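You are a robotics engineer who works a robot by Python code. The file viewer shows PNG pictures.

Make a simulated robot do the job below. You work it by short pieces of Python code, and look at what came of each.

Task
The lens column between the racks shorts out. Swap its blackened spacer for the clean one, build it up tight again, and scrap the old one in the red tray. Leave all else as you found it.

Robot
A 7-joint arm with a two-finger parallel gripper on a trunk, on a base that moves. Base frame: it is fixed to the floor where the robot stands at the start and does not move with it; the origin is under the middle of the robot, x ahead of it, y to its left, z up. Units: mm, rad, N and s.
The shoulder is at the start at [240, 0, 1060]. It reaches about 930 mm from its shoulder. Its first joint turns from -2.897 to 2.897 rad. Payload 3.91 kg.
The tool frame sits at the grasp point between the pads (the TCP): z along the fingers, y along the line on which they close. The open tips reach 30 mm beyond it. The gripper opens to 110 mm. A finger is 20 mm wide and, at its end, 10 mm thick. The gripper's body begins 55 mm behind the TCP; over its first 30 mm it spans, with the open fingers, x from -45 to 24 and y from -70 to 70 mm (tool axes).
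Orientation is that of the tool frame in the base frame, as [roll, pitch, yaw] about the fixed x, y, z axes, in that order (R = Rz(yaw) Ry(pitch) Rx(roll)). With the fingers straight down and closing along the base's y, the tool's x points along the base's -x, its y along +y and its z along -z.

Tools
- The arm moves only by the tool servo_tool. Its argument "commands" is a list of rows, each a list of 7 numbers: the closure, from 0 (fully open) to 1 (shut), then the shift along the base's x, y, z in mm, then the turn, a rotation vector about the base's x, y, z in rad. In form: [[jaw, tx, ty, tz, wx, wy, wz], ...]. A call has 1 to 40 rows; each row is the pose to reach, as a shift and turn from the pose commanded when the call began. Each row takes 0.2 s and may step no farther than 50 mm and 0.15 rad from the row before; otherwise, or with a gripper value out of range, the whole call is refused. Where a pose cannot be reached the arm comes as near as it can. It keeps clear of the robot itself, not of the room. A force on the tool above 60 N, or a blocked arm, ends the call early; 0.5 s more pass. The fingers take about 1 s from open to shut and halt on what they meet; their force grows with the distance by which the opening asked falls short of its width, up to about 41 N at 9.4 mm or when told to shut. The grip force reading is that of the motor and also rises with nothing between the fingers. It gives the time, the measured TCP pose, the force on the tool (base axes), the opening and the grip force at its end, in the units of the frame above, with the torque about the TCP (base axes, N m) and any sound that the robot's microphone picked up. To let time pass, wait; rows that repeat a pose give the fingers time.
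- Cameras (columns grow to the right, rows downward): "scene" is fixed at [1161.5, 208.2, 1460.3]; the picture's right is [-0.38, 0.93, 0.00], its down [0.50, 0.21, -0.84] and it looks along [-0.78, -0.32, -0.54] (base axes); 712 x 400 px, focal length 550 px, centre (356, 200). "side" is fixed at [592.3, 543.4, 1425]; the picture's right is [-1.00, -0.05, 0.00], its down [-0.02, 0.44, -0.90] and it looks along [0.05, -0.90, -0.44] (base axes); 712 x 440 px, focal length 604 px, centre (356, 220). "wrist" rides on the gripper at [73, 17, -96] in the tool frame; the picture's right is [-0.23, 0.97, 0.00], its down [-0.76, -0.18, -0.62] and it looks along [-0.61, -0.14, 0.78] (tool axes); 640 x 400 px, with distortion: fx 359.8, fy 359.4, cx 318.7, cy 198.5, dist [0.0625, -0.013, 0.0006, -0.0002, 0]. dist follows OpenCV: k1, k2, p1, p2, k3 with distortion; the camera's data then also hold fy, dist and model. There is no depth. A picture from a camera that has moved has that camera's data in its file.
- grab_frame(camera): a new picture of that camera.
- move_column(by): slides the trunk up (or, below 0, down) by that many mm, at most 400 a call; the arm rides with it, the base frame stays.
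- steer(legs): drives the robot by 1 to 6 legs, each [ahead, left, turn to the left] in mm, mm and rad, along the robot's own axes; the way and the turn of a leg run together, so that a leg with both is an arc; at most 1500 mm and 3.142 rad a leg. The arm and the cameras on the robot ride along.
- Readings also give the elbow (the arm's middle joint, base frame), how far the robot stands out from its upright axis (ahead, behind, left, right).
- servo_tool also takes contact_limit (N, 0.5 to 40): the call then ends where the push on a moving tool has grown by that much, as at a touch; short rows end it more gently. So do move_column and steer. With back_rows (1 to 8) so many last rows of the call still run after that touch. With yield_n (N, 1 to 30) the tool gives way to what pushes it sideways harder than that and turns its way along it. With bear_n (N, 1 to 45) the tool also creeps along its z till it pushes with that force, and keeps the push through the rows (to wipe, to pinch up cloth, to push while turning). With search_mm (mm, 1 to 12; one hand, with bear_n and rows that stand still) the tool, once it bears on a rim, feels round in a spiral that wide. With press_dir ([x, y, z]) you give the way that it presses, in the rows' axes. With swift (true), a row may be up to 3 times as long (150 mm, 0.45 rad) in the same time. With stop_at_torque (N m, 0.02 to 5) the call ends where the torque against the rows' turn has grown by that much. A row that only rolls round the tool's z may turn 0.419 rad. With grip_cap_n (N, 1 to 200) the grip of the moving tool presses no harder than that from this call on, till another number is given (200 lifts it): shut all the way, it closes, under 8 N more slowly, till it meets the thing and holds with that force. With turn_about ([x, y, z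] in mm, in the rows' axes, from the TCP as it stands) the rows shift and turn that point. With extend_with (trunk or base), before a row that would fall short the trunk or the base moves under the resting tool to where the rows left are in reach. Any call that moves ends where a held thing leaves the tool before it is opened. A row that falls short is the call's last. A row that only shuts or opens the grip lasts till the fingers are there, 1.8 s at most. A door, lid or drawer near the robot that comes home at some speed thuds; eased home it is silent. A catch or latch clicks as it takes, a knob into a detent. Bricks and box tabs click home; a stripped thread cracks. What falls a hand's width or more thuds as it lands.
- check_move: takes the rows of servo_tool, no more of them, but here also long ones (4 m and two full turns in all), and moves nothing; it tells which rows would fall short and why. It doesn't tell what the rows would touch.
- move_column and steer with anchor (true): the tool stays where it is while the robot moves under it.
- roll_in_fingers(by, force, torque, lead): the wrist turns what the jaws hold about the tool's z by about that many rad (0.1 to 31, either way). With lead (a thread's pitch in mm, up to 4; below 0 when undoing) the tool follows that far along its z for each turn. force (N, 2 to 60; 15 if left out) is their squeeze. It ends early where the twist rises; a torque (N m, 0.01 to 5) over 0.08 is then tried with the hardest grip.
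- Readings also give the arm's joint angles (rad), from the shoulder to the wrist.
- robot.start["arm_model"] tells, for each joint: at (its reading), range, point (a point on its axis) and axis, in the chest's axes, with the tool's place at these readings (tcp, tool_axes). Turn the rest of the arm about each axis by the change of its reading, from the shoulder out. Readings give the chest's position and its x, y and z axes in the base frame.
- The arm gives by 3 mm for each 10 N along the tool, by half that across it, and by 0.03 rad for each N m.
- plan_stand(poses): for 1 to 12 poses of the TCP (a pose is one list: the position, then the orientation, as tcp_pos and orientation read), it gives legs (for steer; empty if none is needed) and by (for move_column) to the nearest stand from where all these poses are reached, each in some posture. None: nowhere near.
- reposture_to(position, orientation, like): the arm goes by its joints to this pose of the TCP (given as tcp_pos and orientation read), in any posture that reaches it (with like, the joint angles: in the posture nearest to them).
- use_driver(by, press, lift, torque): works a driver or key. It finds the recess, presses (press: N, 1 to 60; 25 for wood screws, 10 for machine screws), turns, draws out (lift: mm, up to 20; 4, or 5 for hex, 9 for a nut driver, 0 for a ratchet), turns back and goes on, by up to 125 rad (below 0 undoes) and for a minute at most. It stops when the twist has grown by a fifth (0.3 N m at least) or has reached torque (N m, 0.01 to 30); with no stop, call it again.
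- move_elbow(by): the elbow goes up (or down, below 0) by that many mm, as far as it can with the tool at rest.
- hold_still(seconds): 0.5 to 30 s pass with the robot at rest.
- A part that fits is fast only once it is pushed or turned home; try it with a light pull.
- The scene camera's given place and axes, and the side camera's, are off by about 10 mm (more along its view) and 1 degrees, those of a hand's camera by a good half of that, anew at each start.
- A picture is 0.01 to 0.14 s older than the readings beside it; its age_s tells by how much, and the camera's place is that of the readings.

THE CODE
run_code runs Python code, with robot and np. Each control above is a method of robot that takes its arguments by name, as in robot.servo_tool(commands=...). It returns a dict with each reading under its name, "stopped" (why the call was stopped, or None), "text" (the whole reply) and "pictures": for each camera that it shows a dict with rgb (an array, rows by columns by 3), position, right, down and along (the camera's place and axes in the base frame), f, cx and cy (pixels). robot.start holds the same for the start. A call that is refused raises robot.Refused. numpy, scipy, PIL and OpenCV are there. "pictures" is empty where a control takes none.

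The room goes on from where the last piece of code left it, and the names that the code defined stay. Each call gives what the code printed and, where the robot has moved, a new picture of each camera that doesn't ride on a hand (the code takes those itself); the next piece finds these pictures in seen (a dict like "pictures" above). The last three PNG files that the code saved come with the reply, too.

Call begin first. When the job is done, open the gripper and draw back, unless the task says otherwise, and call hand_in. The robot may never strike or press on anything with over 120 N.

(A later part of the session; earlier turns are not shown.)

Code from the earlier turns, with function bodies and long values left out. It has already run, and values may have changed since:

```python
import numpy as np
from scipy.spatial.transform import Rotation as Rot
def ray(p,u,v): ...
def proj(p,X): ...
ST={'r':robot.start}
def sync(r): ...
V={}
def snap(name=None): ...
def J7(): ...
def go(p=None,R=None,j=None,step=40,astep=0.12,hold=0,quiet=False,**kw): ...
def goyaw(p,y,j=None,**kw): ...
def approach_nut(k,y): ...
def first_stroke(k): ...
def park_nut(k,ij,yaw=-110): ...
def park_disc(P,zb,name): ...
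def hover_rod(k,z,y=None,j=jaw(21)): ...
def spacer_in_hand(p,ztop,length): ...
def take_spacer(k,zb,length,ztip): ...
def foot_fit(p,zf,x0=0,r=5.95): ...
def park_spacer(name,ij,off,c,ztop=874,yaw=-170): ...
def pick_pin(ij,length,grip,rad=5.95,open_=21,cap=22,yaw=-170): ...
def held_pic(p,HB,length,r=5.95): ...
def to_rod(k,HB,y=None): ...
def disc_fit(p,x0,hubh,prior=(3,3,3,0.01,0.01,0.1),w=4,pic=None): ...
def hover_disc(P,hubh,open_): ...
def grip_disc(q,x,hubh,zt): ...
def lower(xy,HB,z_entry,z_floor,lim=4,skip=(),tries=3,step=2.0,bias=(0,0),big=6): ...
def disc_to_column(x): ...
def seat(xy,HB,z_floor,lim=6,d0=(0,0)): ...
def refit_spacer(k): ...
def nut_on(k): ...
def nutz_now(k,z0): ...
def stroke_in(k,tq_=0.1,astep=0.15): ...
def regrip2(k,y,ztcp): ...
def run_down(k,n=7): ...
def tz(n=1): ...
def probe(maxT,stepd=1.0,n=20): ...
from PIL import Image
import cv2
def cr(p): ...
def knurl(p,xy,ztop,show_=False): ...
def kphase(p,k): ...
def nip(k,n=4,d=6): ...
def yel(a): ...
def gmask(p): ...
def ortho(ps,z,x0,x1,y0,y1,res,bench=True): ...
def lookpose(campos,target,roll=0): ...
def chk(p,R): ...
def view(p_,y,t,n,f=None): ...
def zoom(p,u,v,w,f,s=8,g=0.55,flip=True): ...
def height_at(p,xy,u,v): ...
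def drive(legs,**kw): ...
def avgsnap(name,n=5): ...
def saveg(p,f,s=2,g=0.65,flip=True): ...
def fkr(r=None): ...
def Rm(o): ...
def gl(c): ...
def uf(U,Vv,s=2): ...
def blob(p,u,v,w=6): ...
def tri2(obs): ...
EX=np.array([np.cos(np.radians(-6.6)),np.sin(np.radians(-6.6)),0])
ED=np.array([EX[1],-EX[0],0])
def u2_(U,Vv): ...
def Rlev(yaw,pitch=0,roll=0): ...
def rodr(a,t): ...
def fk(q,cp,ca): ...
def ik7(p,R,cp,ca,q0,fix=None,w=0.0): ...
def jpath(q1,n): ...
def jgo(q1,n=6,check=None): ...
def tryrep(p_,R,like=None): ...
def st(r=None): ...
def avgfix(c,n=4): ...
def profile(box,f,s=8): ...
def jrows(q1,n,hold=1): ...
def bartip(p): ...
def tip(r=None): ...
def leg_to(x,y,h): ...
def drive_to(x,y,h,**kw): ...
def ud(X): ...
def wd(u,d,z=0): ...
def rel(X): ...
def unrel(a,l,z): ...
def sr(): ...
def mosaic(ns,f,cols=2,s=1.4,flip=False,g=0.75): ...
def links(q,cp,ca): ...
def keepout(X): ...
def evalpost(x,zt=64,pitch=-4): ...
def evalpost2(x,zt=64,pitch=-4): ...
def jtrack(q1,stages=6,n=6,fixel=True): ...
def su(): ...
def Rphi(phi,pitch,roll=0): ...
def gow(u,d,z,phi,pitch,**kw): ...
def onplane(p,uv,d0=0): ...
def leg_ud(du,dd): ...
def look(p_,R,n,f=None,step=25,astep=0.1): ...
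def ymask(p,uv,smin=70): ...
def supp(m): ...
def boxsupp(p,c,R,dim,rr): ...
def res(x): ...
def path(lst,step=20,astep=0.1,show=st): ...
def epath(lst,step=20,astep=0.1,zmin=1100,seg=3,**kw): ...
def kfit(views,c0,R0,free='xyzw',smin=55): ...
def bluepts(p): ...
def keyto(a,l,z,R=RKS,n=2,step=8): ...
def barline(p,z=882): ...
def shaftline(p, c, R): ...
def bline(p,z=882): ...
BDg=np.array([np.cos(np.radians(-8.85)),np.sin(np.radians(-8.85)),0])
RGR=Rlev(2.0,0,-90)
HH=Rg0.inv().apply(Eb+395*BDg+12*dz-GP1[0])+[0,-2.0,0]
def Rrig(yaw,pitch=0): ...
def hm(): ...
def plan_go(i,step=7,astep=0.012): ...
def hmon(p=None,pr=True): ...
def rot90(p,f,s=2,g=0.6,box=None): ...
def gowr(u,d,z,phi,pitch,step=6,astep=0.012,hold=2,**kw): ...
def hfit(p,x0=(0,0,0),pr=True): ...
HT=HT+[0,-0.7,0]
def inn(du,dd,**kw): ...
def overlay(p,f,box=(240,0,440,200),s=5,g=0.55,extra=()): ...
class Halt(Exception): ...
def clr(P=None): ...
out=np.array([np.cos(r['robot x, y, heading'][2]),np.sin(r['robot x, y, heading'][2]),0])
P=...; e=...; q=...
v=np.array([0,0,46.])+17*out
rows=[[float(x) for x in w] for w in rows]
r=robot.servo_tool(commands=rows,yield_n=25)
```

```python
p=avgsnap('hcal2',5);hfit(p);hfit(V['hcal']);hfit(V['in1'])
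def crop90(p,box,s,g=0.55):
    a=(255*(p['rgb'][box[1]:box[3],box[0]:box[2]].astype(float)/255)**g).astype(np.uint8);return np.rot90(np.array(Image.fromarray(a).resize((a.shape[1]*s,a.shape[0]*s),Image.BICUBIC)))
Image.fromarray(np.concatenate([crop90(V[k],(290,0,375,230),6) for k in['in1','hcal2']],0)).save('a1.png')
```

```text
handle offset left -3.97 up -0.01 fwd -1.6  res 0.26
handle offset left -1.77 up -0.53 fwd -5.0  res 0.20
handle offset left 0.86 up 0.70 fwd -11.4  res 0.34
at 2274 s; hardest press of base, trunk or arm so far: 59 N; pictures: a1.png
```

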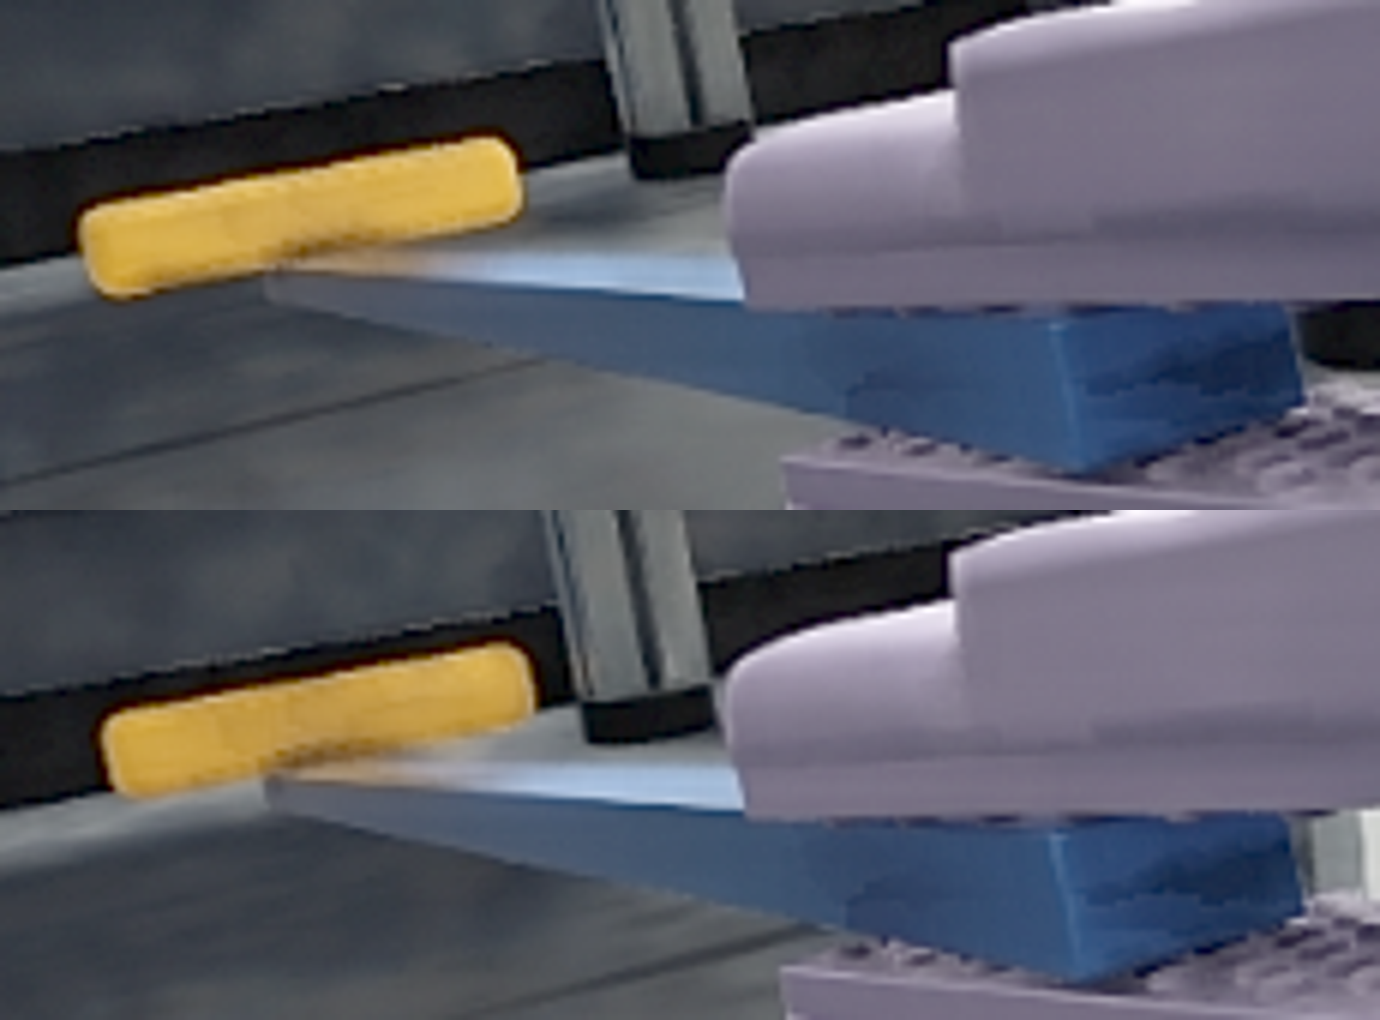

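```python
LOW={}
def guard(r):
    if r['stopped'] or 'leant' in r['text']: print(r['text']);raise Halt(r['stopped'])
def wrist_ud():
    r=ST['r'];return ud(np.array(r['tcp_pos'])-Rm(r['orientation']).apply([0,0,205]))
def lstat():
    r=ST['r'];R=Rm(r['orientation']);b=(R*RGR.inv()).apply(BDg)
    print('q',np.round(r['joint angles'],2),'h',r['chest position'][2],'clr %.0f'%clr(),'base',ud([*r['robot x, y, heading'][:2],0])[:2].round(0),'el',ud(fkr()[0][3]).round(0),'wr',wrist_ud().round(1),'phi %.2f pitch %.2f'%(np.degrees(np.arctan2(b@EX,b@ED)),np.degrees(np.arcsin(b[2]))),'tip',ud(tip()).round(1))
def lowp(p_,R,step=5,astep=0.008,hold=2,cmin=54,pr=True,**kw):
    r=ST['r'];off=np.array(r['tcp_pos'])-fkr()[2]
    q,e,P=ik7(np.array(p_)-off,R,r['chest position'],r['chest axes'],np.array(r['joint angles']),w=5.)
    if clr(P)<cmin or e>3: print('predicted clearance %.0f err %.1f'%(clr(P),e),q.round(2));raise Halt('too near the base')
    if not chk(p_,R): raise Halt('reach')
    r=go(p_,R,step=step,astep=astep,hold=hold,quiet=True,**kw);guard(r)
    LOW['p']=rel(p_);LOW['R']=Rot.from_euler('z',-r['robot x, y, heading'][2])*R
    if pr: lstat()
    return r
def loww(u,d,z,phi,pitch,**kw):
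    R=Rrig(-96.6+phi,pitch);return lowp(wd(u,d,z)+R.apply([0,0,205]),R,**kw)
def lowt(u,d,z,phi,pitch,**kw):
    R=Rrig(-96.6+phi,pitch);return lowp(wd(u,d,z)-R.apply(HT),R,**kw)
def lowdrive(du,dd,dh=0,**kw):
    if clr()<56: raise Halt('clearance before drive')
    l=leg_ud(du,dd);l[2]=np.radians(dh);r=robot.steer(legs=[[float(x) for x in l]],**kw);sync(r);guard(r)
    return lowp(unrel(*LOW['p']),Rot.from_euler('z',r['robot x, y, heading'][2])*LOW['R'])
w=wrist_ud();loww(w[0],w[1],157,-1.2,-4);hmon()
lowdrive(0,-70);hmon()
lowdrive(0,-75);hmon()
```

```text
q [ 0.21  0.8  -2.24  0.8  -1.61 -0.89 -1.73] h 721.1 clr 74 base [ 393. -990.] el [  84. -621.  454.] wr [ 132.7 -421.5  157.5] phi -1.30 pitch -3.81 tip [157.5 310.1 117.2]
handle u 339.32 v 52.74 len 70.48 thick 15.13 ang 79.78
q [ 0.23  0.79 -2.25  0.82 -1.61 -0.9  -1.74] h 720.8 clr 74 base [  391. -1066.] el [  81. -697.  453.] wr [ 131.8 -498.6  155.8] phi -1.30 pitch -3.81 tip [156.5 233.  115.5]
handle u 339.05 v 52.36 len 72.75 thick 15.41 ang 79.86
q [ 0.2   0.79 -2.24  0.78 -1.61 -0.9  -1.72] h 720.7 clr 71 base [  393. -1135.] el [  87. -767.  452.] wr [ 132.9 -564.2  155.2] phi -1.42 pitch -3.81 tip [156.2 167.5 114.9]
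handle u 339.42 v 51.79 len 72.25 thick 15.75 ang 79.97
at 2280 s; hardest press of base, trunk or arm so far: 59 N; pictures: scene, side
```

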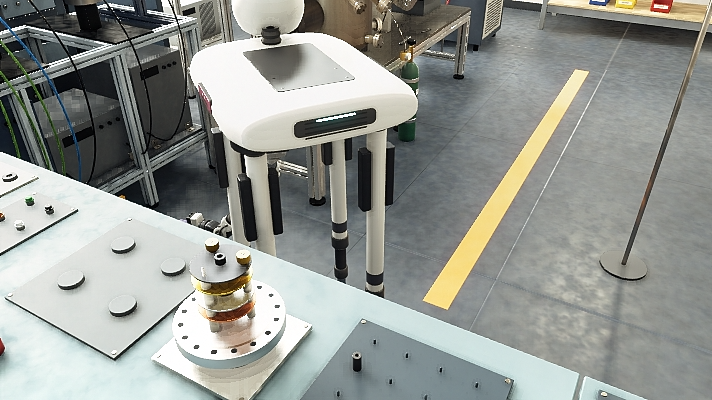

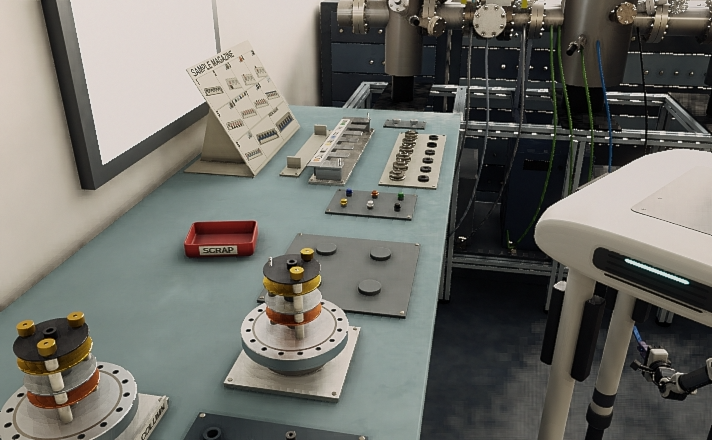

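```python
lowdrive(-88,-3,contact_limit=8);hmon()
p=avgsnap('nud0',3)
HC=lambda:np.array(ST['r']['tcp_pos'])+Rm(ST['r']['orientation']).apply(HH)
print(ud(HC()).round(1))
overlay(p,'w1.png',(260,0,420,200),extra=[(wd(0,0,ud(HC())[2]),(255,0,0)),(wd(0,45,ud(HC())[2]),(255,0,0)),(wd(0,0,180),(255,0,0)),(wd(0,0,20),(255,0,0)),(wd(0,45,20),(255,0,0))])
```

```text
q [ 0.23  0.8  -2.25  0.82 -1.6  -0.89 -1.74] h 721.1 clr 75 base [  305. -1141.] el [  -9. -774.  454.] wr [  40.9 -573.   157.6] phi -1.76 pitch -3.97 tip [ 59.7 158.7 115.3]
handle u 339.13 v 52.71 len 71.74 thick 14.85 ang 79.27
[ 64.1  18.2 126.5]
at 2284 s; hardest press of base, trunk or arm so far: 59 N; pictures: scene, side, w1.png
```

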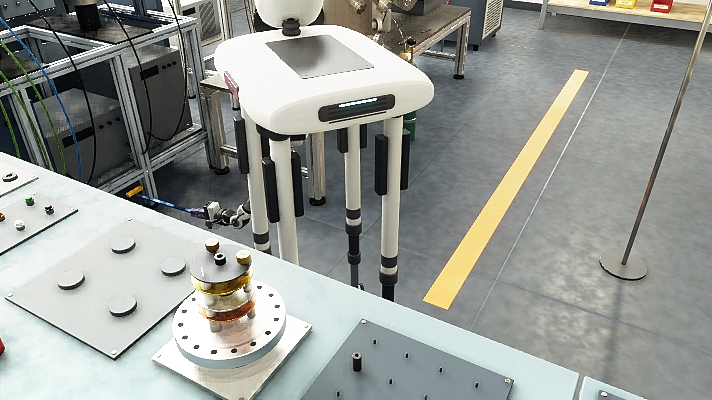

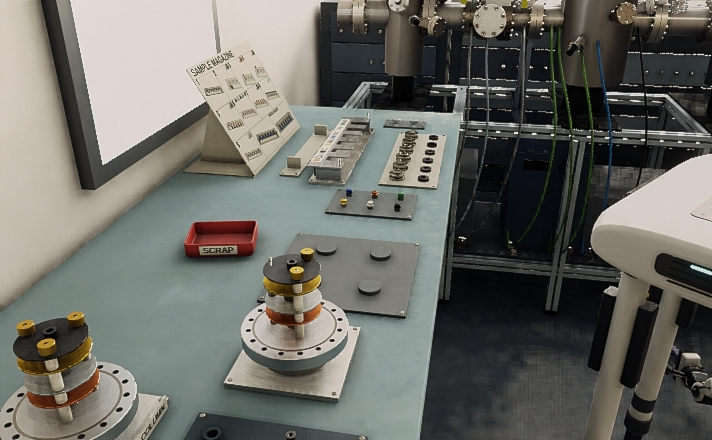

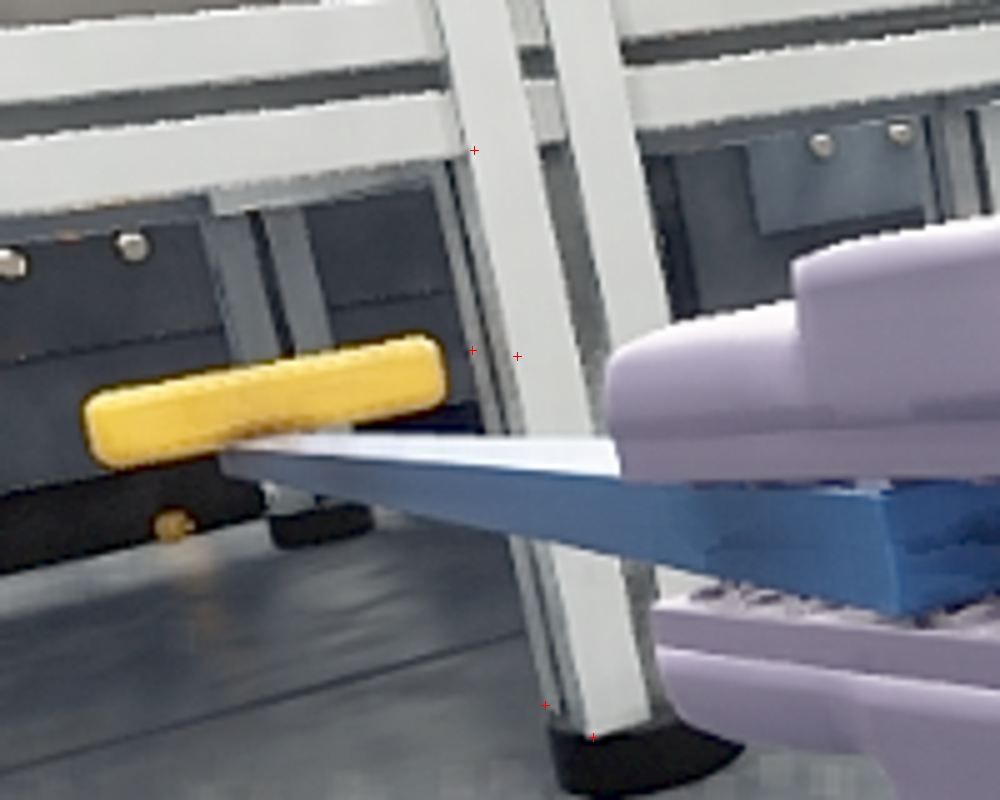

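```python
def lowh(u,d,z,phi,pitch,**kw):
    R=Rrig(-96.6+phi,pitch);return lowp(wd(u,d,z)-R.apply(HH),R,**kw)
def hends(p):
    # sub-pixel ends of the handle along its middle line
    a=p['rgb'].astype(float);h=hmon(p,pr=False);c=h[:2];dv=np.array([np.cos(np.radians(79.8)),np.sin(np.radians(79.8))]);s=np.arange(-48,48,0.1);nv=np.array([dv[1],-dv[0]])
    from scipy.ndimage import map_coordinates as mc
    Y=a[...,0]-a[...,2];pr=np.mean([mc(Y,[c[1]+s*dv[1]+o*nv[1],c[0]+s*dv[0]+o*nv[0]],order=1) for o in(-2,-1,0,1,2)],0)
    k=np.nonzero(pr>0.5*np.median(pr[np.abs(s)<28]))[0];v0,v1=c[1]+s[k.min()]*dv[1],c[1]+s[k.max()]*dv[1];return np.array([v0,v1,(v0+v1)/2,v1-v0]).round(2)
for k in['gr2','hcal','in0','hcal2','nud0']: print(k,hends(V[k]))
for u in [54,51,49.5,48,46.5]:
    lowh(u,22,126,-1.2,-4,step=1.5,pr=False);p=avgsnap('tmp',3);e=hends(p);print(u,ud(HC()).round(1),e)
    if e[2]<51.3: break
overlay(p,'w1.png',(260,0,420,200))
```

```text
gr2 [13.27 85.71 49.49 72.44]
hcal [14.26 85.81 50.03 71.55]
in0 [14.23 85.87 50.05 71.65]
hcal2 [17.53 87.8  52.66 70.27]
nud0 [17.56 87.63 52.59 70.07]
54 [ 56.   21.6 126.3] [17.6  87.47 52.54 69.88]
51 [ 51.2  22.4 127.8] [17.57 87.35 52.46 69.78]
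49.5 [ 49.9  21.8 127.2] [17.67 87.35 52.51 69.68]
48 [ 49.2  22.7 125.1] [17.67 87.25 52.46 69.58]
46.5 [ 48.2  23.7 125.5] [17.49 86.58 52.04 69.09]
at 2289 s; hardest press of base, trunk or arm so far: 59 N; pictures: scene, side, w1.png
```

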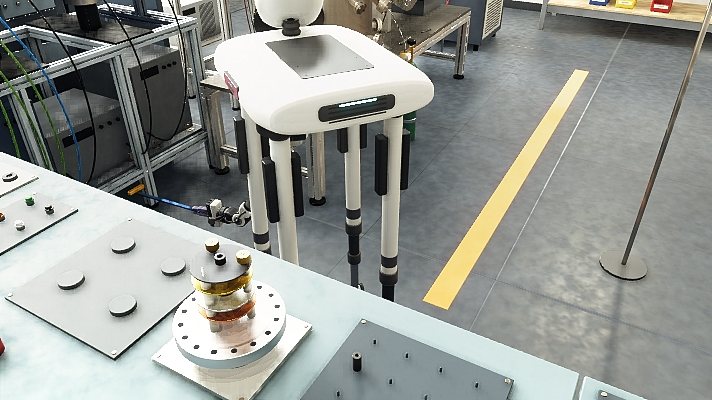

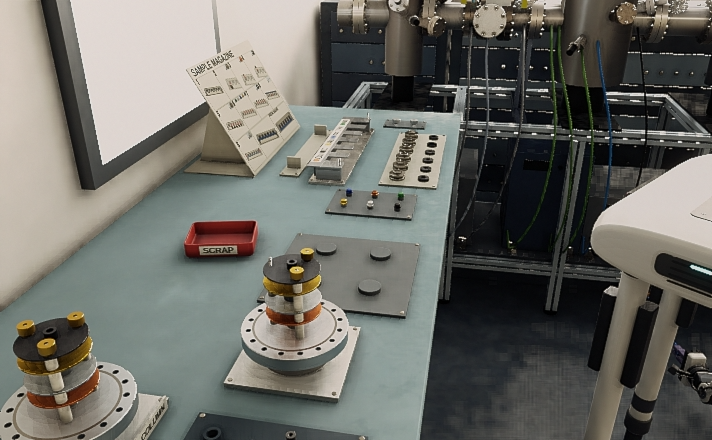

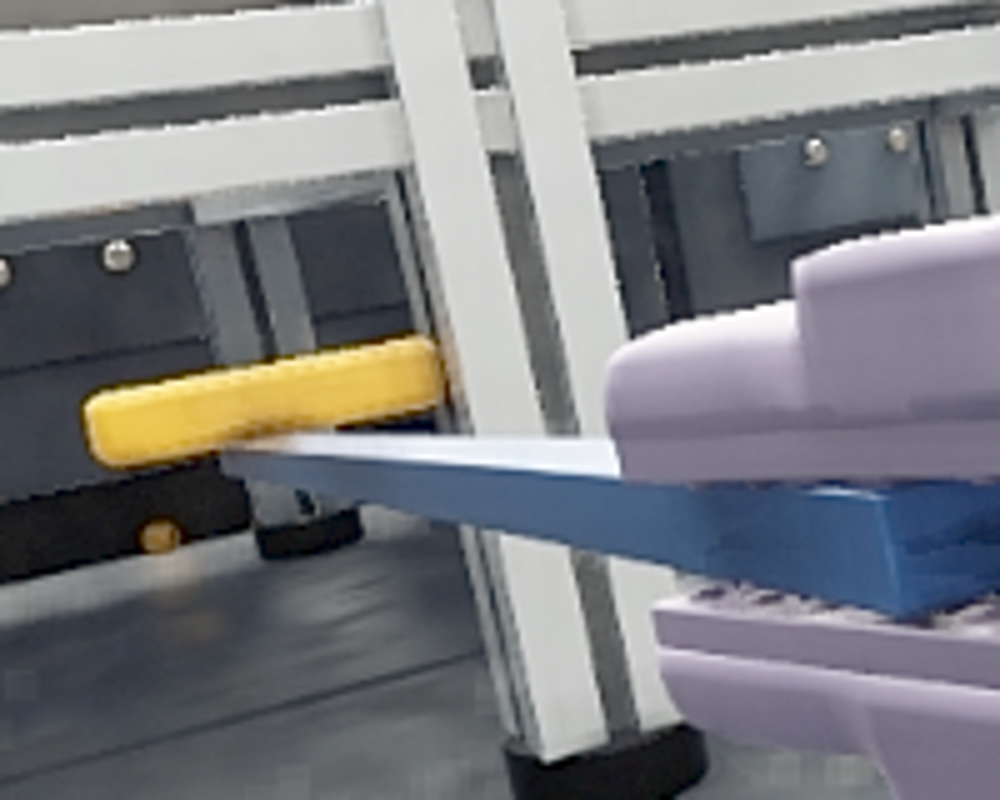

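```python
for u in [45.5,44.5,43.5,42.5,41.5,40.7,40,39.3]:
    lowh(u,22,126,-1.2,-4,step=0.7,pr=False);p=avgsnap('tmp',3);e=hends(p);print(u,ud(HC()).round(1),e,hmon(p,pr=False).round(1))
    if e[2]<49.2: break
lowh(u+12,22,126,-1.2,-4,step=2);p=avgsnap('nud1',4);print(hends(p));hfit(p)
overlay(p,'w1.png',(260,0,420,200))
```

```text
45.5 [ 46.3  22.  127.5] [17.09 85.88 51.49 68.8 ] [339.1  51.2  71.5  15.3  79.7]
44.5 [ 46.1  21.6 128. ] [15.96 84.75 50.35 68.8 ] [339.1  50.9  71.9  15.5  79.2]
43.5 [ 45.   20.7 127.8] [15.85 84.64 50.25 68.8 ] [339.   50.3  71.1  15.7  79.6]
42.5 [ 44.   23.4 127. ] [14.76 83.85 49.3  69.09] [338.9  49.8  71.   15.6  79.4]
41.5 [ 41.4  22.8 127.5] [12.91 82.49 47.7  69.58] [338.5  47.5  72.   15.7  79.4]
q [ 0.21  0.8  -2.25  0.76 -1.63 -0.9  -1.68] h 721.1 clr 76 base [  305. -1141.] el [  -6. -769.  455.] wr [  25.6 -567.5  158.6] phi -1.36 pitch -3.81 tip [ 49.7 164.2 118.3]
[12.99 83.75 48.37 70.76]
handle offset left 1.93 up -2.43 fwd -3.6  res 0.30
at 2296 s; hardest press of base, trunk or arm so far: 59 N; pictures: scene, side, w1.png
```

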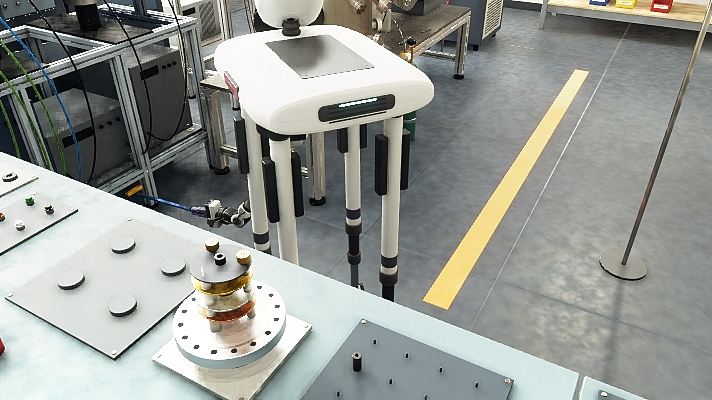

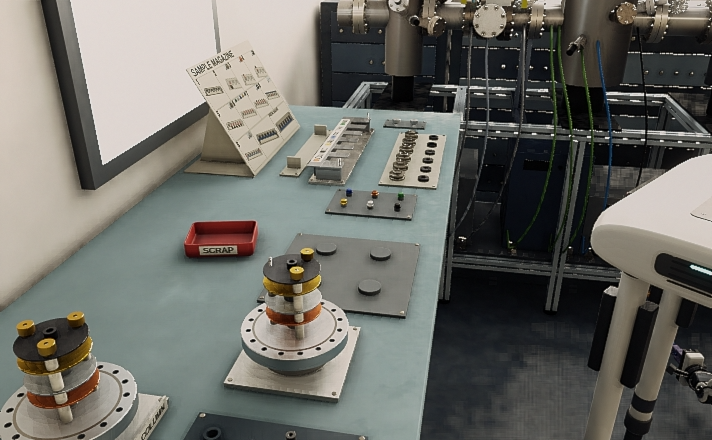

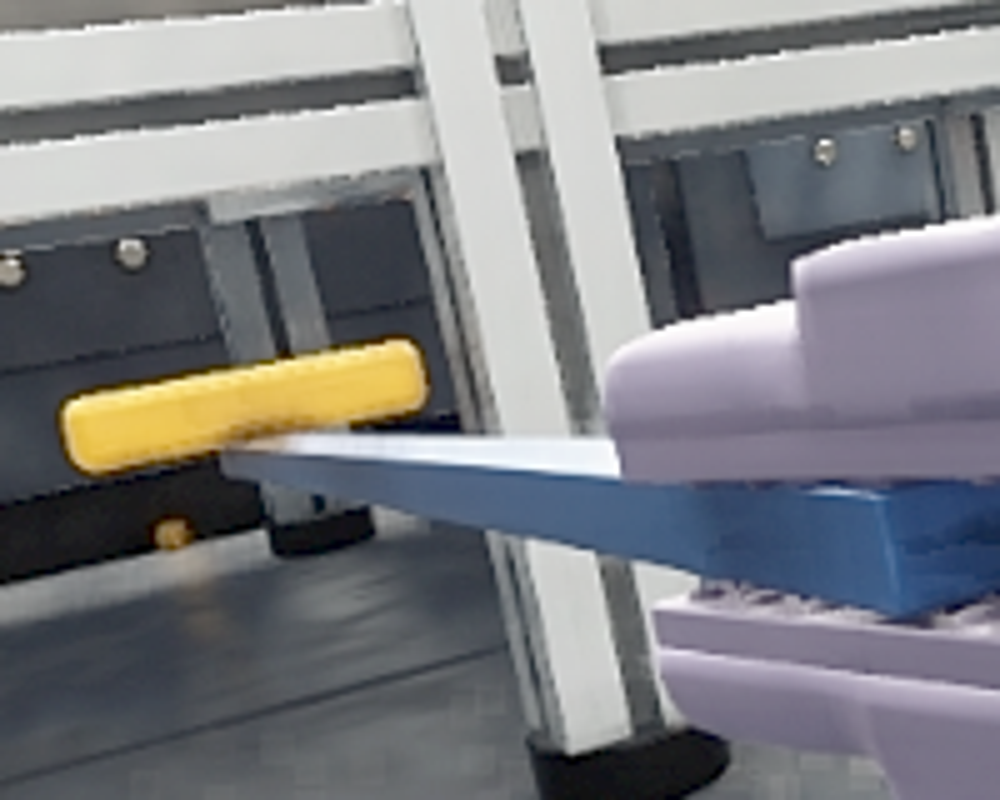

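```python
HT0=HT.copy();fw=RGR.inv().apply(BDg);HT=HT+5*fw;HH=HH+5*fw
def clr_rel(P):
    a,b=P[1],P[3];s=np.linspace(0,1,60)[:,None];X=a+(b-a)*s;rr=np.hypot(X[:,0],X[:,1]);return np.hypot(np.maximum(rr-340,0),np.maximum(X[:,2]-500,0)).min()
res_=[];q0=np.array(ST['r']['joint angles'])
dvec=np.array([np.cos(np.radians(36.4)),np.sin(np.radians(36.4)),0])
R=Rrig(36.4-9,-7.6)
for zc in [660,680,700,720]:
  for a in [580,610,640]:
    for l in [100,140,180]:
      for q3 in [-2.25,-2.45]:
        W=np.array([a,l,120.]);q,e,P=ik7(W+R.apply([0,0,205]),R,[141,0,zc],np.eye(3),q0,fix=(2,q3))
        if e>1: continue
        fa=P[4]-P[5];fa/=np.linalg.norm(fa);beta=np.degrees(np.arctan2(-(fa@dvec),fa[2]))
        res_.append((zc,a,l,q3,round(clr_rel(P)),round(beta),q.round(2)))
for x in sorted(res_,key=lambda x:-x[4]):
    if x[4]>=54: print(x)
```

```text
(700, 580, 140, -2.45, 67, 25, array([ 0.12,  0.84, -2.45,  0.84, -1.15, -1.02, -1.85]))
(700, 580, 180, -2.45, 66, 24, array([-0.05,  0.84, -2.45,  0.75, -1.02, -1.03, -1.84]))
(700, 610, 100, -2.45, 66, 27, array([ 0.18,  0.84, -2.45,  0.76, -1.27, -0.98, -1.73]))
(720, 580, 100, -2.45, 66, 25, array([ 0.19,  0.78, -2.45,  0.74, -1.3 , -1.01, -1.76]))
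(720, 580, 140, -2.45, 66, 24, array([ 0.02,  0.77, -2.45,  0.67, -1.15, -1.02, -1.75]))
(700, 580, 100, -2.45, 65, 26, array([ 0.27,  0.83, -2.45,  0.9 , -1.3 , -0.99, -1.85]))
(700, 610, 140, -2.45, 65, 26, array([ 0.03,  0.83, -2.45,  0.69, -1.14, -0.98, -1.73]))
(680, 580, 180, -2.45, 64, 24, array([ 0.03,  0.9 , -2.45,  0.9 , -1.01, -1.04, -1.92]))
(680, 610, 140, -2.45, 64, 27, array([ 0.11,  0.9 , -2.45,  0.85, -1.13, -0.98, -1.83]))
(680, 580, 140, -2.45, 63, 26, array([ 0.18,  0.89, -2.45,  0.97, -1.14, -1.02, -1.93]))
(680, 610, 100, -2.45, 63, 28, array([ 0.25,  0.89, -2.45,  0.91, -1.26, -0.97, -1.82]))
(680, 610, 180, -2.45, 63, 27, array([-0.04,  0.89, -2.45,  0.76, -1.01, -0.99, -1.82]))
(680, 640, 100, -2.45, 63, 29, array([ 0.17,  0.89, -2.45,  0.76, -1.26, -0.94, -1.7 ]))
(720, 610, 100, -2.45, 63, 26, array([ 0.07,  0.76, -2.45,  0.56, -1.27, -0.99, -1.62]))
(680, 640, 140, -2.45, 62, 29, array([ 0.03,  0.88, -2.45,  0.69, -1.14, -0.94, -1.7 ]))
(700, 640, 100, -2.45, 62, 28, array([ 0.07,  0.81, -2.45,  0.57, -1.27, -0.95, -1.59]))
(660, 610, 140, -2.45, 60, 27, array([ 0.17,  0.95, -2.45,  0.98, -1.11, -0.98, -1.9 ]))
(660, 610, 180, -2.45, 60, 27, array([ 0.03,  0.95, -2.45,  0.91, -0.99, -1.  , -1.9 ]))
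(660, 640, 140, -2.45, 60, 29, array([ 0.1 ,  0.95, -2.45,  0.84, -1.12, -0.94, -1.79]))
(680, 580, 100, -2.45, 60, 28, array([ 0.34,  0.88, -2.45,  1.02, -1.28, -0.98, -1.92]))
(700, 610, 180, -2.45, 60, 27, array([-0.14,  0.82, -2.45,  0.57, -1.02, -0.97, -1.71]))
(720, 580, 180, -2.45, 60, 25, array([-0.16,  0.76, -2.45,  0.55, -1.01, -1.01, -1.72]))
(660, 580, 180, -2.45, 59, 25, array([ 0.08,  0.95, -2.45,  1.02, -0.99, -1.04, -1.99]))
(660, 640, 100, -2.45, 59, 29, array([ 0.23,  0.95, -2.45,  0.9 , -1.23, -0.93, -1.78]))
(660, 610, 100, -2.45, 58, 29, array([ 0.31,  0.95, -2.45,  1.03, -1.24, -0.96, -1.89]))
(660, 640, 180, -2.45, 58, 29, array([-0.04,  0.94, -2.45,  0.76, -1.01, -0.94, -1.79]))
(660, 580, 140, -2.45, 57, 27, array([ 0.24,  0.94, -2.45,  1.09, -1.12, -1.01, -2.  ]))
(680, 640, 180, -2.45, 57, 30, array([-0.13,  0.86, -2.45,  0.57, -1.03, -0.92, -1.68]))
(720, 610, 140, -2.45, 56, 27, array([-0.11,  0.74, -2.45,  0.44, -1.14, -0.97, -1.59]))
(700, 640, 140, -2.45, 55, 29, array([-0.1 ,  0.79, -2.45,  0.45, -1.15, -0.93, -1.56]))
(700, 610, 140, -2.25, 54, 32, array([ 0.12,  0.76, -2.25,  0.69, -1.39, -0.89, -1.77]))
(700, 640, 100, -2.25, 54, 32, array([ 0.14,  0.76, -2.25,  0.57, -1.51, -0.88, -1.6 ]))
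(720, 580, 140, -2.25, 54, 30, array([ 0.12,  0.7 , -2.25,  0.67, -1.4 , -0.93, -1.79]))
(720, 610, 100, -2.25, 54, 30, array([ 0.15,  0.71, -2.25,  0.56, -1.52, -0.91, -1.63]))
at 2296 s; hardest press of base, trunk or arm so far: 59 N; pictures: none, as the robot has not moved
```

```python
lowdrive(95,0);print(hends(snap()))
r=robot.move_elbow(by=14.);ST['r']=r;guard(r);lstat()
w=ud(unrel(600,128,0));loww(w[0],w[1],146,-3,-4.5)
if ST['r']['joint angles'][2]>-2.42:
    r=robot.move_elbow(by=8.);ST['r']=r;guard(r);lstat()
print(hends(snap()))
```

```text
q [ 0.21  0.8  -2.26  0.76 -1.63 -0.9  -1.67] h 720.8 clr 76 base [  401. -1142.] el [  90. -769.  455.] wr [ 121.3 -569.   155.1] phi -0.85 pitch -3.84 tip [151.8 167.4 114. ]
[12.98 84.04 48.51 71.06]
q [ 0.21  0.81 -2.27  0.76 -1.62 -0.9  -1.67] h 720.8 clr 77 base [  401. -1142.] el [  90. -769.  456.] wr [ 121.3 -569.1  155.3] phi -0.85 pitch -3.84 tip [151.7 167.3 114.2]
q [ 0.26  0.76 -2.22  0.81 -1.64 -0.88 -1.76] h 720.1 clr 66 base [  401. -1142.] el [  90. -784.  444.] wr [ 141.1 -584.4  145.6] phi -2.97 pitch -4.47 tip [144.3 152.1  96.4]
q [ 0.25  0.77 -2.24  0.81 -1.61 -0.89 -1.76] h 718.5 clr 66 base [  401. -1142.] el [  90. -783.  444.] wr [ 141.3 -584.6  145.7] phi -2.90 pitch -4.61 tip [145.4 151.8  94.8]
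[13.3  84.16 48.73 70.86]
at 2301 s; hardest press of base, trunk or arm so far: 59 N; pictures: scene, side
```

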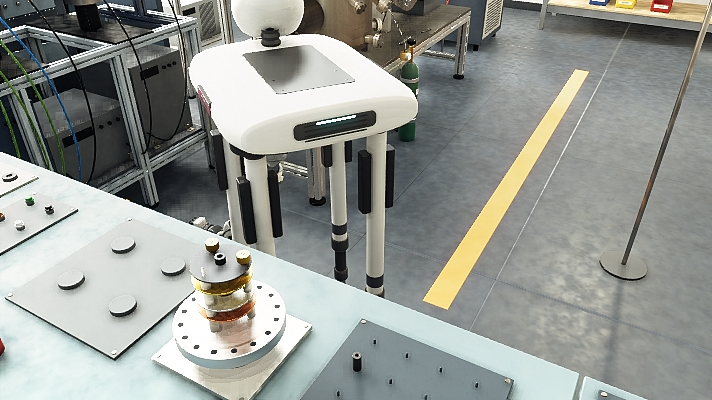

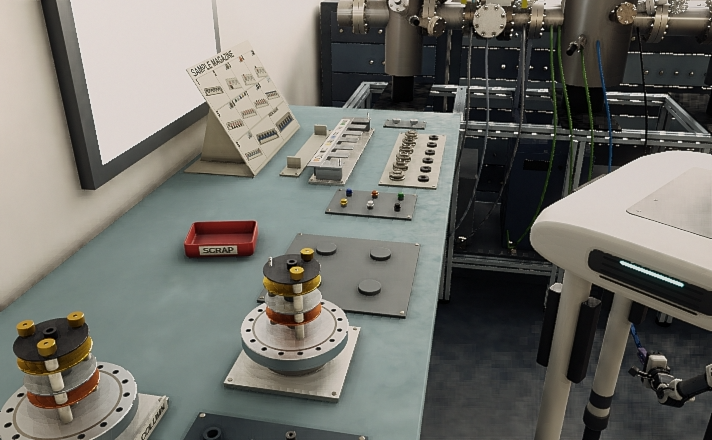

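```python
r=robot.move_elbow(by=25.);ST['r']=r;guard(r);lstat();print(r['text']);print(hends(snap()))
```

```text
q [ 0.25  0.77 -2.24  0.81 -1.61 -0.89 -1.76] h 718.4 clr 66 base [  401. -1142.] el [  90. -783.  444.] wr [ 141.5 -584.7  145.6] phi -3.02 pitch -4.54 tip [144.1 151.8  95.6]
clock: 2302.8
tcp_pos: [-272.7, -1127.8, 129.6]
orientation: [1.649, -0.013, 0.021]
contact_force: [0.2, 0.3, -1.7]
ft_torque: [0.49, -0.09, -0.01]
opening: 7.9
gripper_force: 40.8
joint angles: [0.251, 0.766, -2.239, 0.81, -1.611, -0.892, -1.765]
elbow: [-307.4, -721.0, 444.4]
trunk travel left (down, up): [-234.0, 448.0]
robot x, y, heading: [44.1, -399.9, -2.332]
stands out: [775.0, 340.0, 340.0, 340.0]
chest position: [-53.9, -499.8, 718.4]
chest axes: [[-0.6876, -0.7261, -0.0002], [0.7261, -0.6876, -0.0001], [-0.0001, -0.0002, 1.0]]
hardest press of base, trunk or arm so far: 59 N
stops so far: 12
[13.13 84.09 48.61 70.96]
at 2303 s; hardest press of base, trunk or arm so far: 59 N; pictures: scene, side
```

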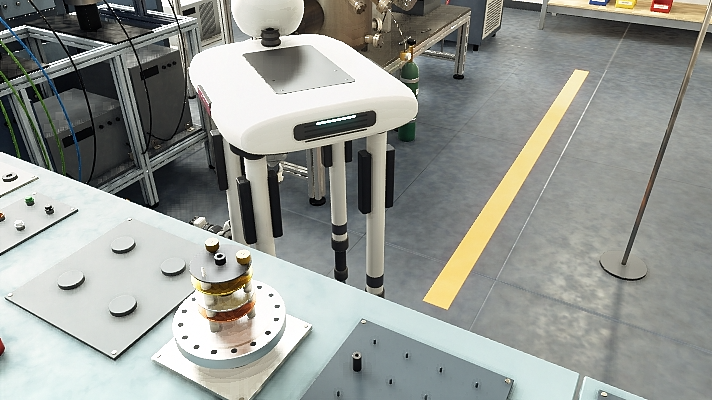

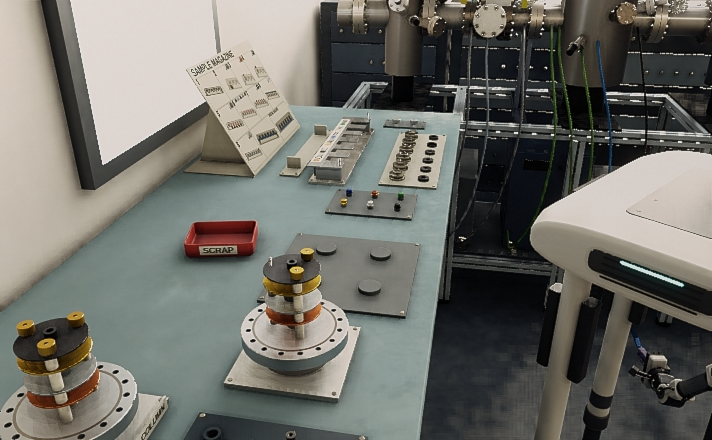

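```python
s=seen['side']
def ony(p,u,v,y):
    o,d=ray(p,u,v);return (o+d*(y-o[1])/d[1]).round(1)
print('bar end (z 878)',ony(s,466,292,-315),'body near face top/bottom',ony(s,518,271,-298),ony(s,514,328,-298),'far top',ony(s,515,257,-367))
print('wrist disc',ony(s,594,292,-300),ony(s,594,311,-300),'cuff',ony(s,585,262,-350),ony(s,622,288,-350))
r=ST['r'];Rc=Rm(r['orientation']);t=np.array(r['tcp_pos']);uv=proj(s,t);print(uv)
ims=[robot.grab_frame(camera='side')['pictures']['side']['rgb'].astype(float) for i in range(4)];a=np.mean(ims,0);box=(600,310,712,430);sc=9
a=(255*(a[box[1]:box[3],box[0]:box[2]]/255)**0.6).astype(np.uint8);a=np.array(Image.fromarray(a).resize((a.shape[1]*sc,a.shape[0]*sc),Image.BICUBIC))
for x in(-45,24):
  for y in(-70,70):
    for z in(-55,-85,-110):
        uv=(proj(s,t+Rc.apply([x,y,z]))-box[:2]+.5)*sc;cv2.drawMarker(a,(int(uv[0]),int(uv[1])),(255,0,0) if y>0 else(0,255,0),cv2.MARKER_CROSS,11,2)
for X in([0,0,30],[0,0,-205],[73,17,-96]):
    uv=(proj(s,t+Rc.apply(X))-box[:2]+.5)*sc;cv2.drawMarker(a,(int(uv[0]),int(uv[1])),(0,255,255),cv2.MARKER_CROSS,11,2)
Image.fromarray(a).save('a1.png')
```

```text
bar end (z 878) [ 456.2 -315.   880.3] body near face top/bottom [ 380.3 -298.   933.2] [ 374.1 -298.   823.2] far top [ 371.1 -367.   920.1]
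wrist disc [ 254.9 -300.   896.9] [ 248.8 -300.   860.5] cuff [ 259.4 -350.   923.6] [ 190.  -350.   875.1]
[640.8877081  356.71757199]
at 2303 s; hardest press of base, trunk or arm so far: 59 N; pictures: a1.png
```

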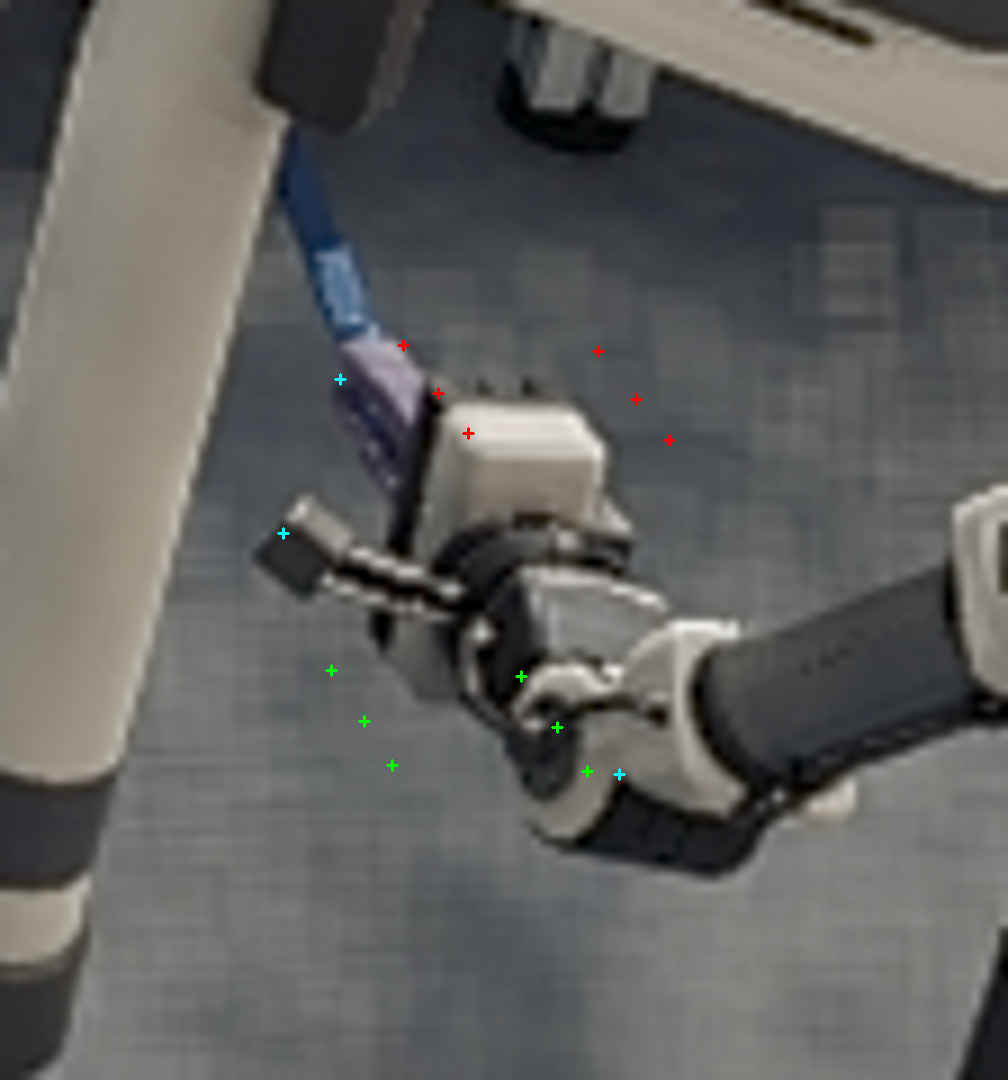

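```python
r=robot.move_column(by=-8.);sync(r);guard(r);lstat()
w=ud(unrel(590,135,0));loww(w[0],w[1],126,-5,-4.2);print(hends(snap()))
lowdrive(0,190);p=avgsnap('in4',5);print(hends(p));overlay(p,'a1.png',(280,0,400,160),s=6,extra=[(wd(31,676,9),(255,0,255))])
lowdrive(-10,170);w=wrist_ud();loww(w[0],w[1],124,-8,-5.2);p=avgsnap('in5',5);print(hends(p));overlay(p,'a2.png',(280,0,400,160),s=6,extra=[(wd(31,676,9),(255,0,255))])
```

```text
q [ 0.24  0.76 -2.24  0.8  -1.61 -0.9  -1.75] h 713.1 clr 61 base [  401. -1142.] el [  93. -782.  438.] wr [ 139.7 -584.3  136.1] phi -3.02 pitch -4.43 tip [142.3 152.3  87.5]
predicted clearance 53 err 0.0 [ 0.22  0.72 -2.21  0.76 -1.59 -0.92 -1.78]
Traceback (most recent call last):
  File "code253", line 3, in <module>
    w=ud(unrel(590,135,0));loww(w[0],w[1],126,-5,-4.2);print(hends(snap()))
                           ~~~~^^^^^^^^^^^^^^^^^^^^^^^
  File "code245", line 20, in loww
    R=Rrig(-96.6+phi,pitch);return lowp(wd(u,d,z)+R.apply([0,0,205]),R,**kw)
                                   ~~~~^^^^^^^^^^^^^^^^^^^^^^^^^^^^^^^^^^^^^
  File "code245", line 13, in lowp
    if clr(P)<cmin or e>3: print('predicted clearance %.0f err %.1f'%(clr(P),e),q.round(2));raise Halt('too near the base')
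                                                                                            ^^^^^^^^^^^^^^^^^^^^^^^^^^^^^^^
Halt: too near the base
at 2304 s; hardest press of base, trunk or arm so far: 59 N; pictures: scene, side
```

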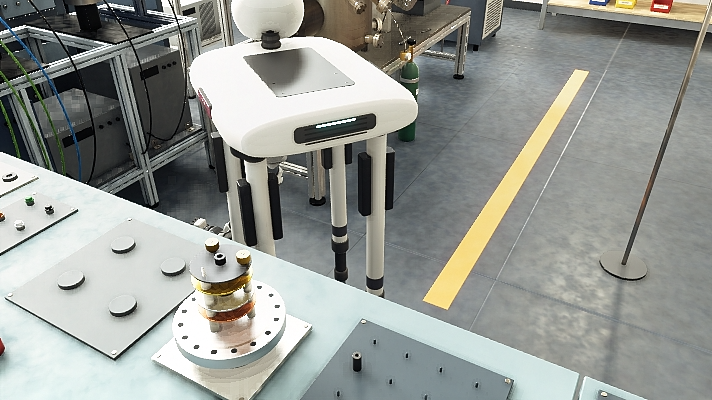

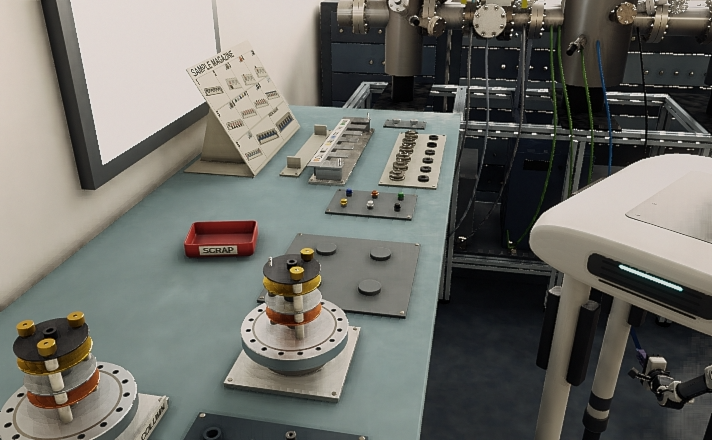

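```python
best=[];q0=np.array(ST['r']['joint angles']);R=Rrig(37-8,-6)
for zc in [705,713,725,740]:
  for a in [570,585,600]:
    for l in [110,135,160]:
        W=np.array([a,l,125.]);q,e,P=ik7(W+R.apply([0,0,205]),R,[141,0,zc],np.eye(3),q0,fix=(2,-2.24))
        if e<1:
            fa=P[4]-P[5];best.append((round(clr_rel(P),1),zc,a,l,round(np.degrees(np.arctan2(-(fa@dvec),fa[2]))),q.round(2)))
for b in sorted(best,key=lambda x:-x[0])[:8]: print(b)
```

```text
(np.float64(57.1), 713, 600, 160, 31, array([ 0.03,  0.74, -2.24,  0.62, -1.37, -0.93, -1.75]))
(np.float64(56.8), 713, 600, 135, 31, array([ 0.14,  0.74, -2.24,  0.68, -1.47, -0.92, -1.75]))
(np.float64(56.7), 705, 600, 160, 32, array([ 0.08,  0.76, -2.24,  0.7 , -1.38, -0.92, -1.8 ]))
(np.float64(56.7), 725, 600, 110, 30, array([ 0.16,  0.7 , -2.24,  0.61, -1.55, -0.93, -1.67]))
(np.float64(56.5), 725, 600, 135, 30, array([ 0.05,  0.7 , -2.24,  0.55, -1.45, -0.94, -1.67]))
(np.float64(56.4), 713, 585, 160, 31, array([ 0.09,  0.73, -2.24,  0.71, -1.38, -0.94, -1.82]))
(np.float64(56.3), 725, 585, 135, 30, array([ 0.13,  0.7 , -2.24,  0.65, -1.47, -0.94, -1.75]))
(np.float64(56.3), 725, 585, 160, 29, array([ 0.  ,  0.7 , -2.24,  0.58, -1.37, -0.95, -1.74]))
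at 2304 s; hardest press of base, trunk or arm so far: 59 N; pictures: none, as the robot has not moved
```

```python
def lowdrive(du,dd,dh=0,**kw):
    if clr()<52: raise Halt('clearance before drive')
    l=leg_ud(du,dd);l[2]=np.radians(dh);r=robot.steer(legs=[[float(x) for x in l]],**kw);sync(r);guard(r);print('after drive clr %.0f'%clr())
    return lowp(unrel(*LOW['p']),Rot.from_euler('z',r['robot x, y, heading'][2])*LOW['R'],cmin=49)
w=ud(unrel(600,140,0));loww(w[0],w[1],127,-5,-4.2,cmin=50);print(hends(snap()))
lowdrive(0,180);p=avgsnap('in4',5);print(hends(p));overlay(p,'a1.png',(280,0,400,160),s=6,extra=[(wd(31,676,9),(255,0,255))])
lowdrive(-10,165);w=wrist_ud();loww(w[0],w[1],126,-8,-5.2,cmin=50);p=avgsnap('in5',5);print(hends(p));overlay(p,'a2.png',(280,0,400,160),s=6,extra=[(wd(31,676,9),(255,0,255))])
```

```text
q [ 0.16  0.72 -2.18  0.7  -1.59 -0.91 -1.75] h 713.1 clr 54 base [  401. -1142.] el [ 115. -776.  430.] wr [ 153.2 -577.5  127.8] phi -5.05 pitch -4.26 tip [129.7 158.9  81.2]
[13.09 84.05 48.57 70.96]
after drive clr 53
q [ 0.16  0.72 -2.18  0.69 -1.59 -0.91 -1.73] h 712.2 clr 52 base [ 397. -962.] el [ 117. -593.  428.] wr [ 151.4 -397.6  126.7] phi -4.92 pitch -4.25 tip [129.6 338.8  80.4]
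[13.5  84.07 48.79 70.57]
after drive clr 55
q [ 0.18  0.72 -2.19  0.72 -1.59 -0.91 -1.75] h 713.2 clr 55 base [ 388. -800.] el [ 100. -434.  430.] wr [ 139.9 -239.2  126.7] phi -4.91 pitch -4.27 tip [118.2 497.2  80.2]
q [ 0.18  0.71 -2.16  0.7  -1.56 -0.9  -1.77] h 713.2 clr 52 base [ 388. -800.] el [ 104. -436.  427.] wr [ 139.8 -237.7  124.7] phi -7.83 pitch -5.01 tip [ 80.8 495.9  68.7]
[13.48 84.15 48.81 70.67]
at 2313 s; hardest press of base, trunk or arm so far: 59 N; pictures: scene, side, a1.png, a2.png
```

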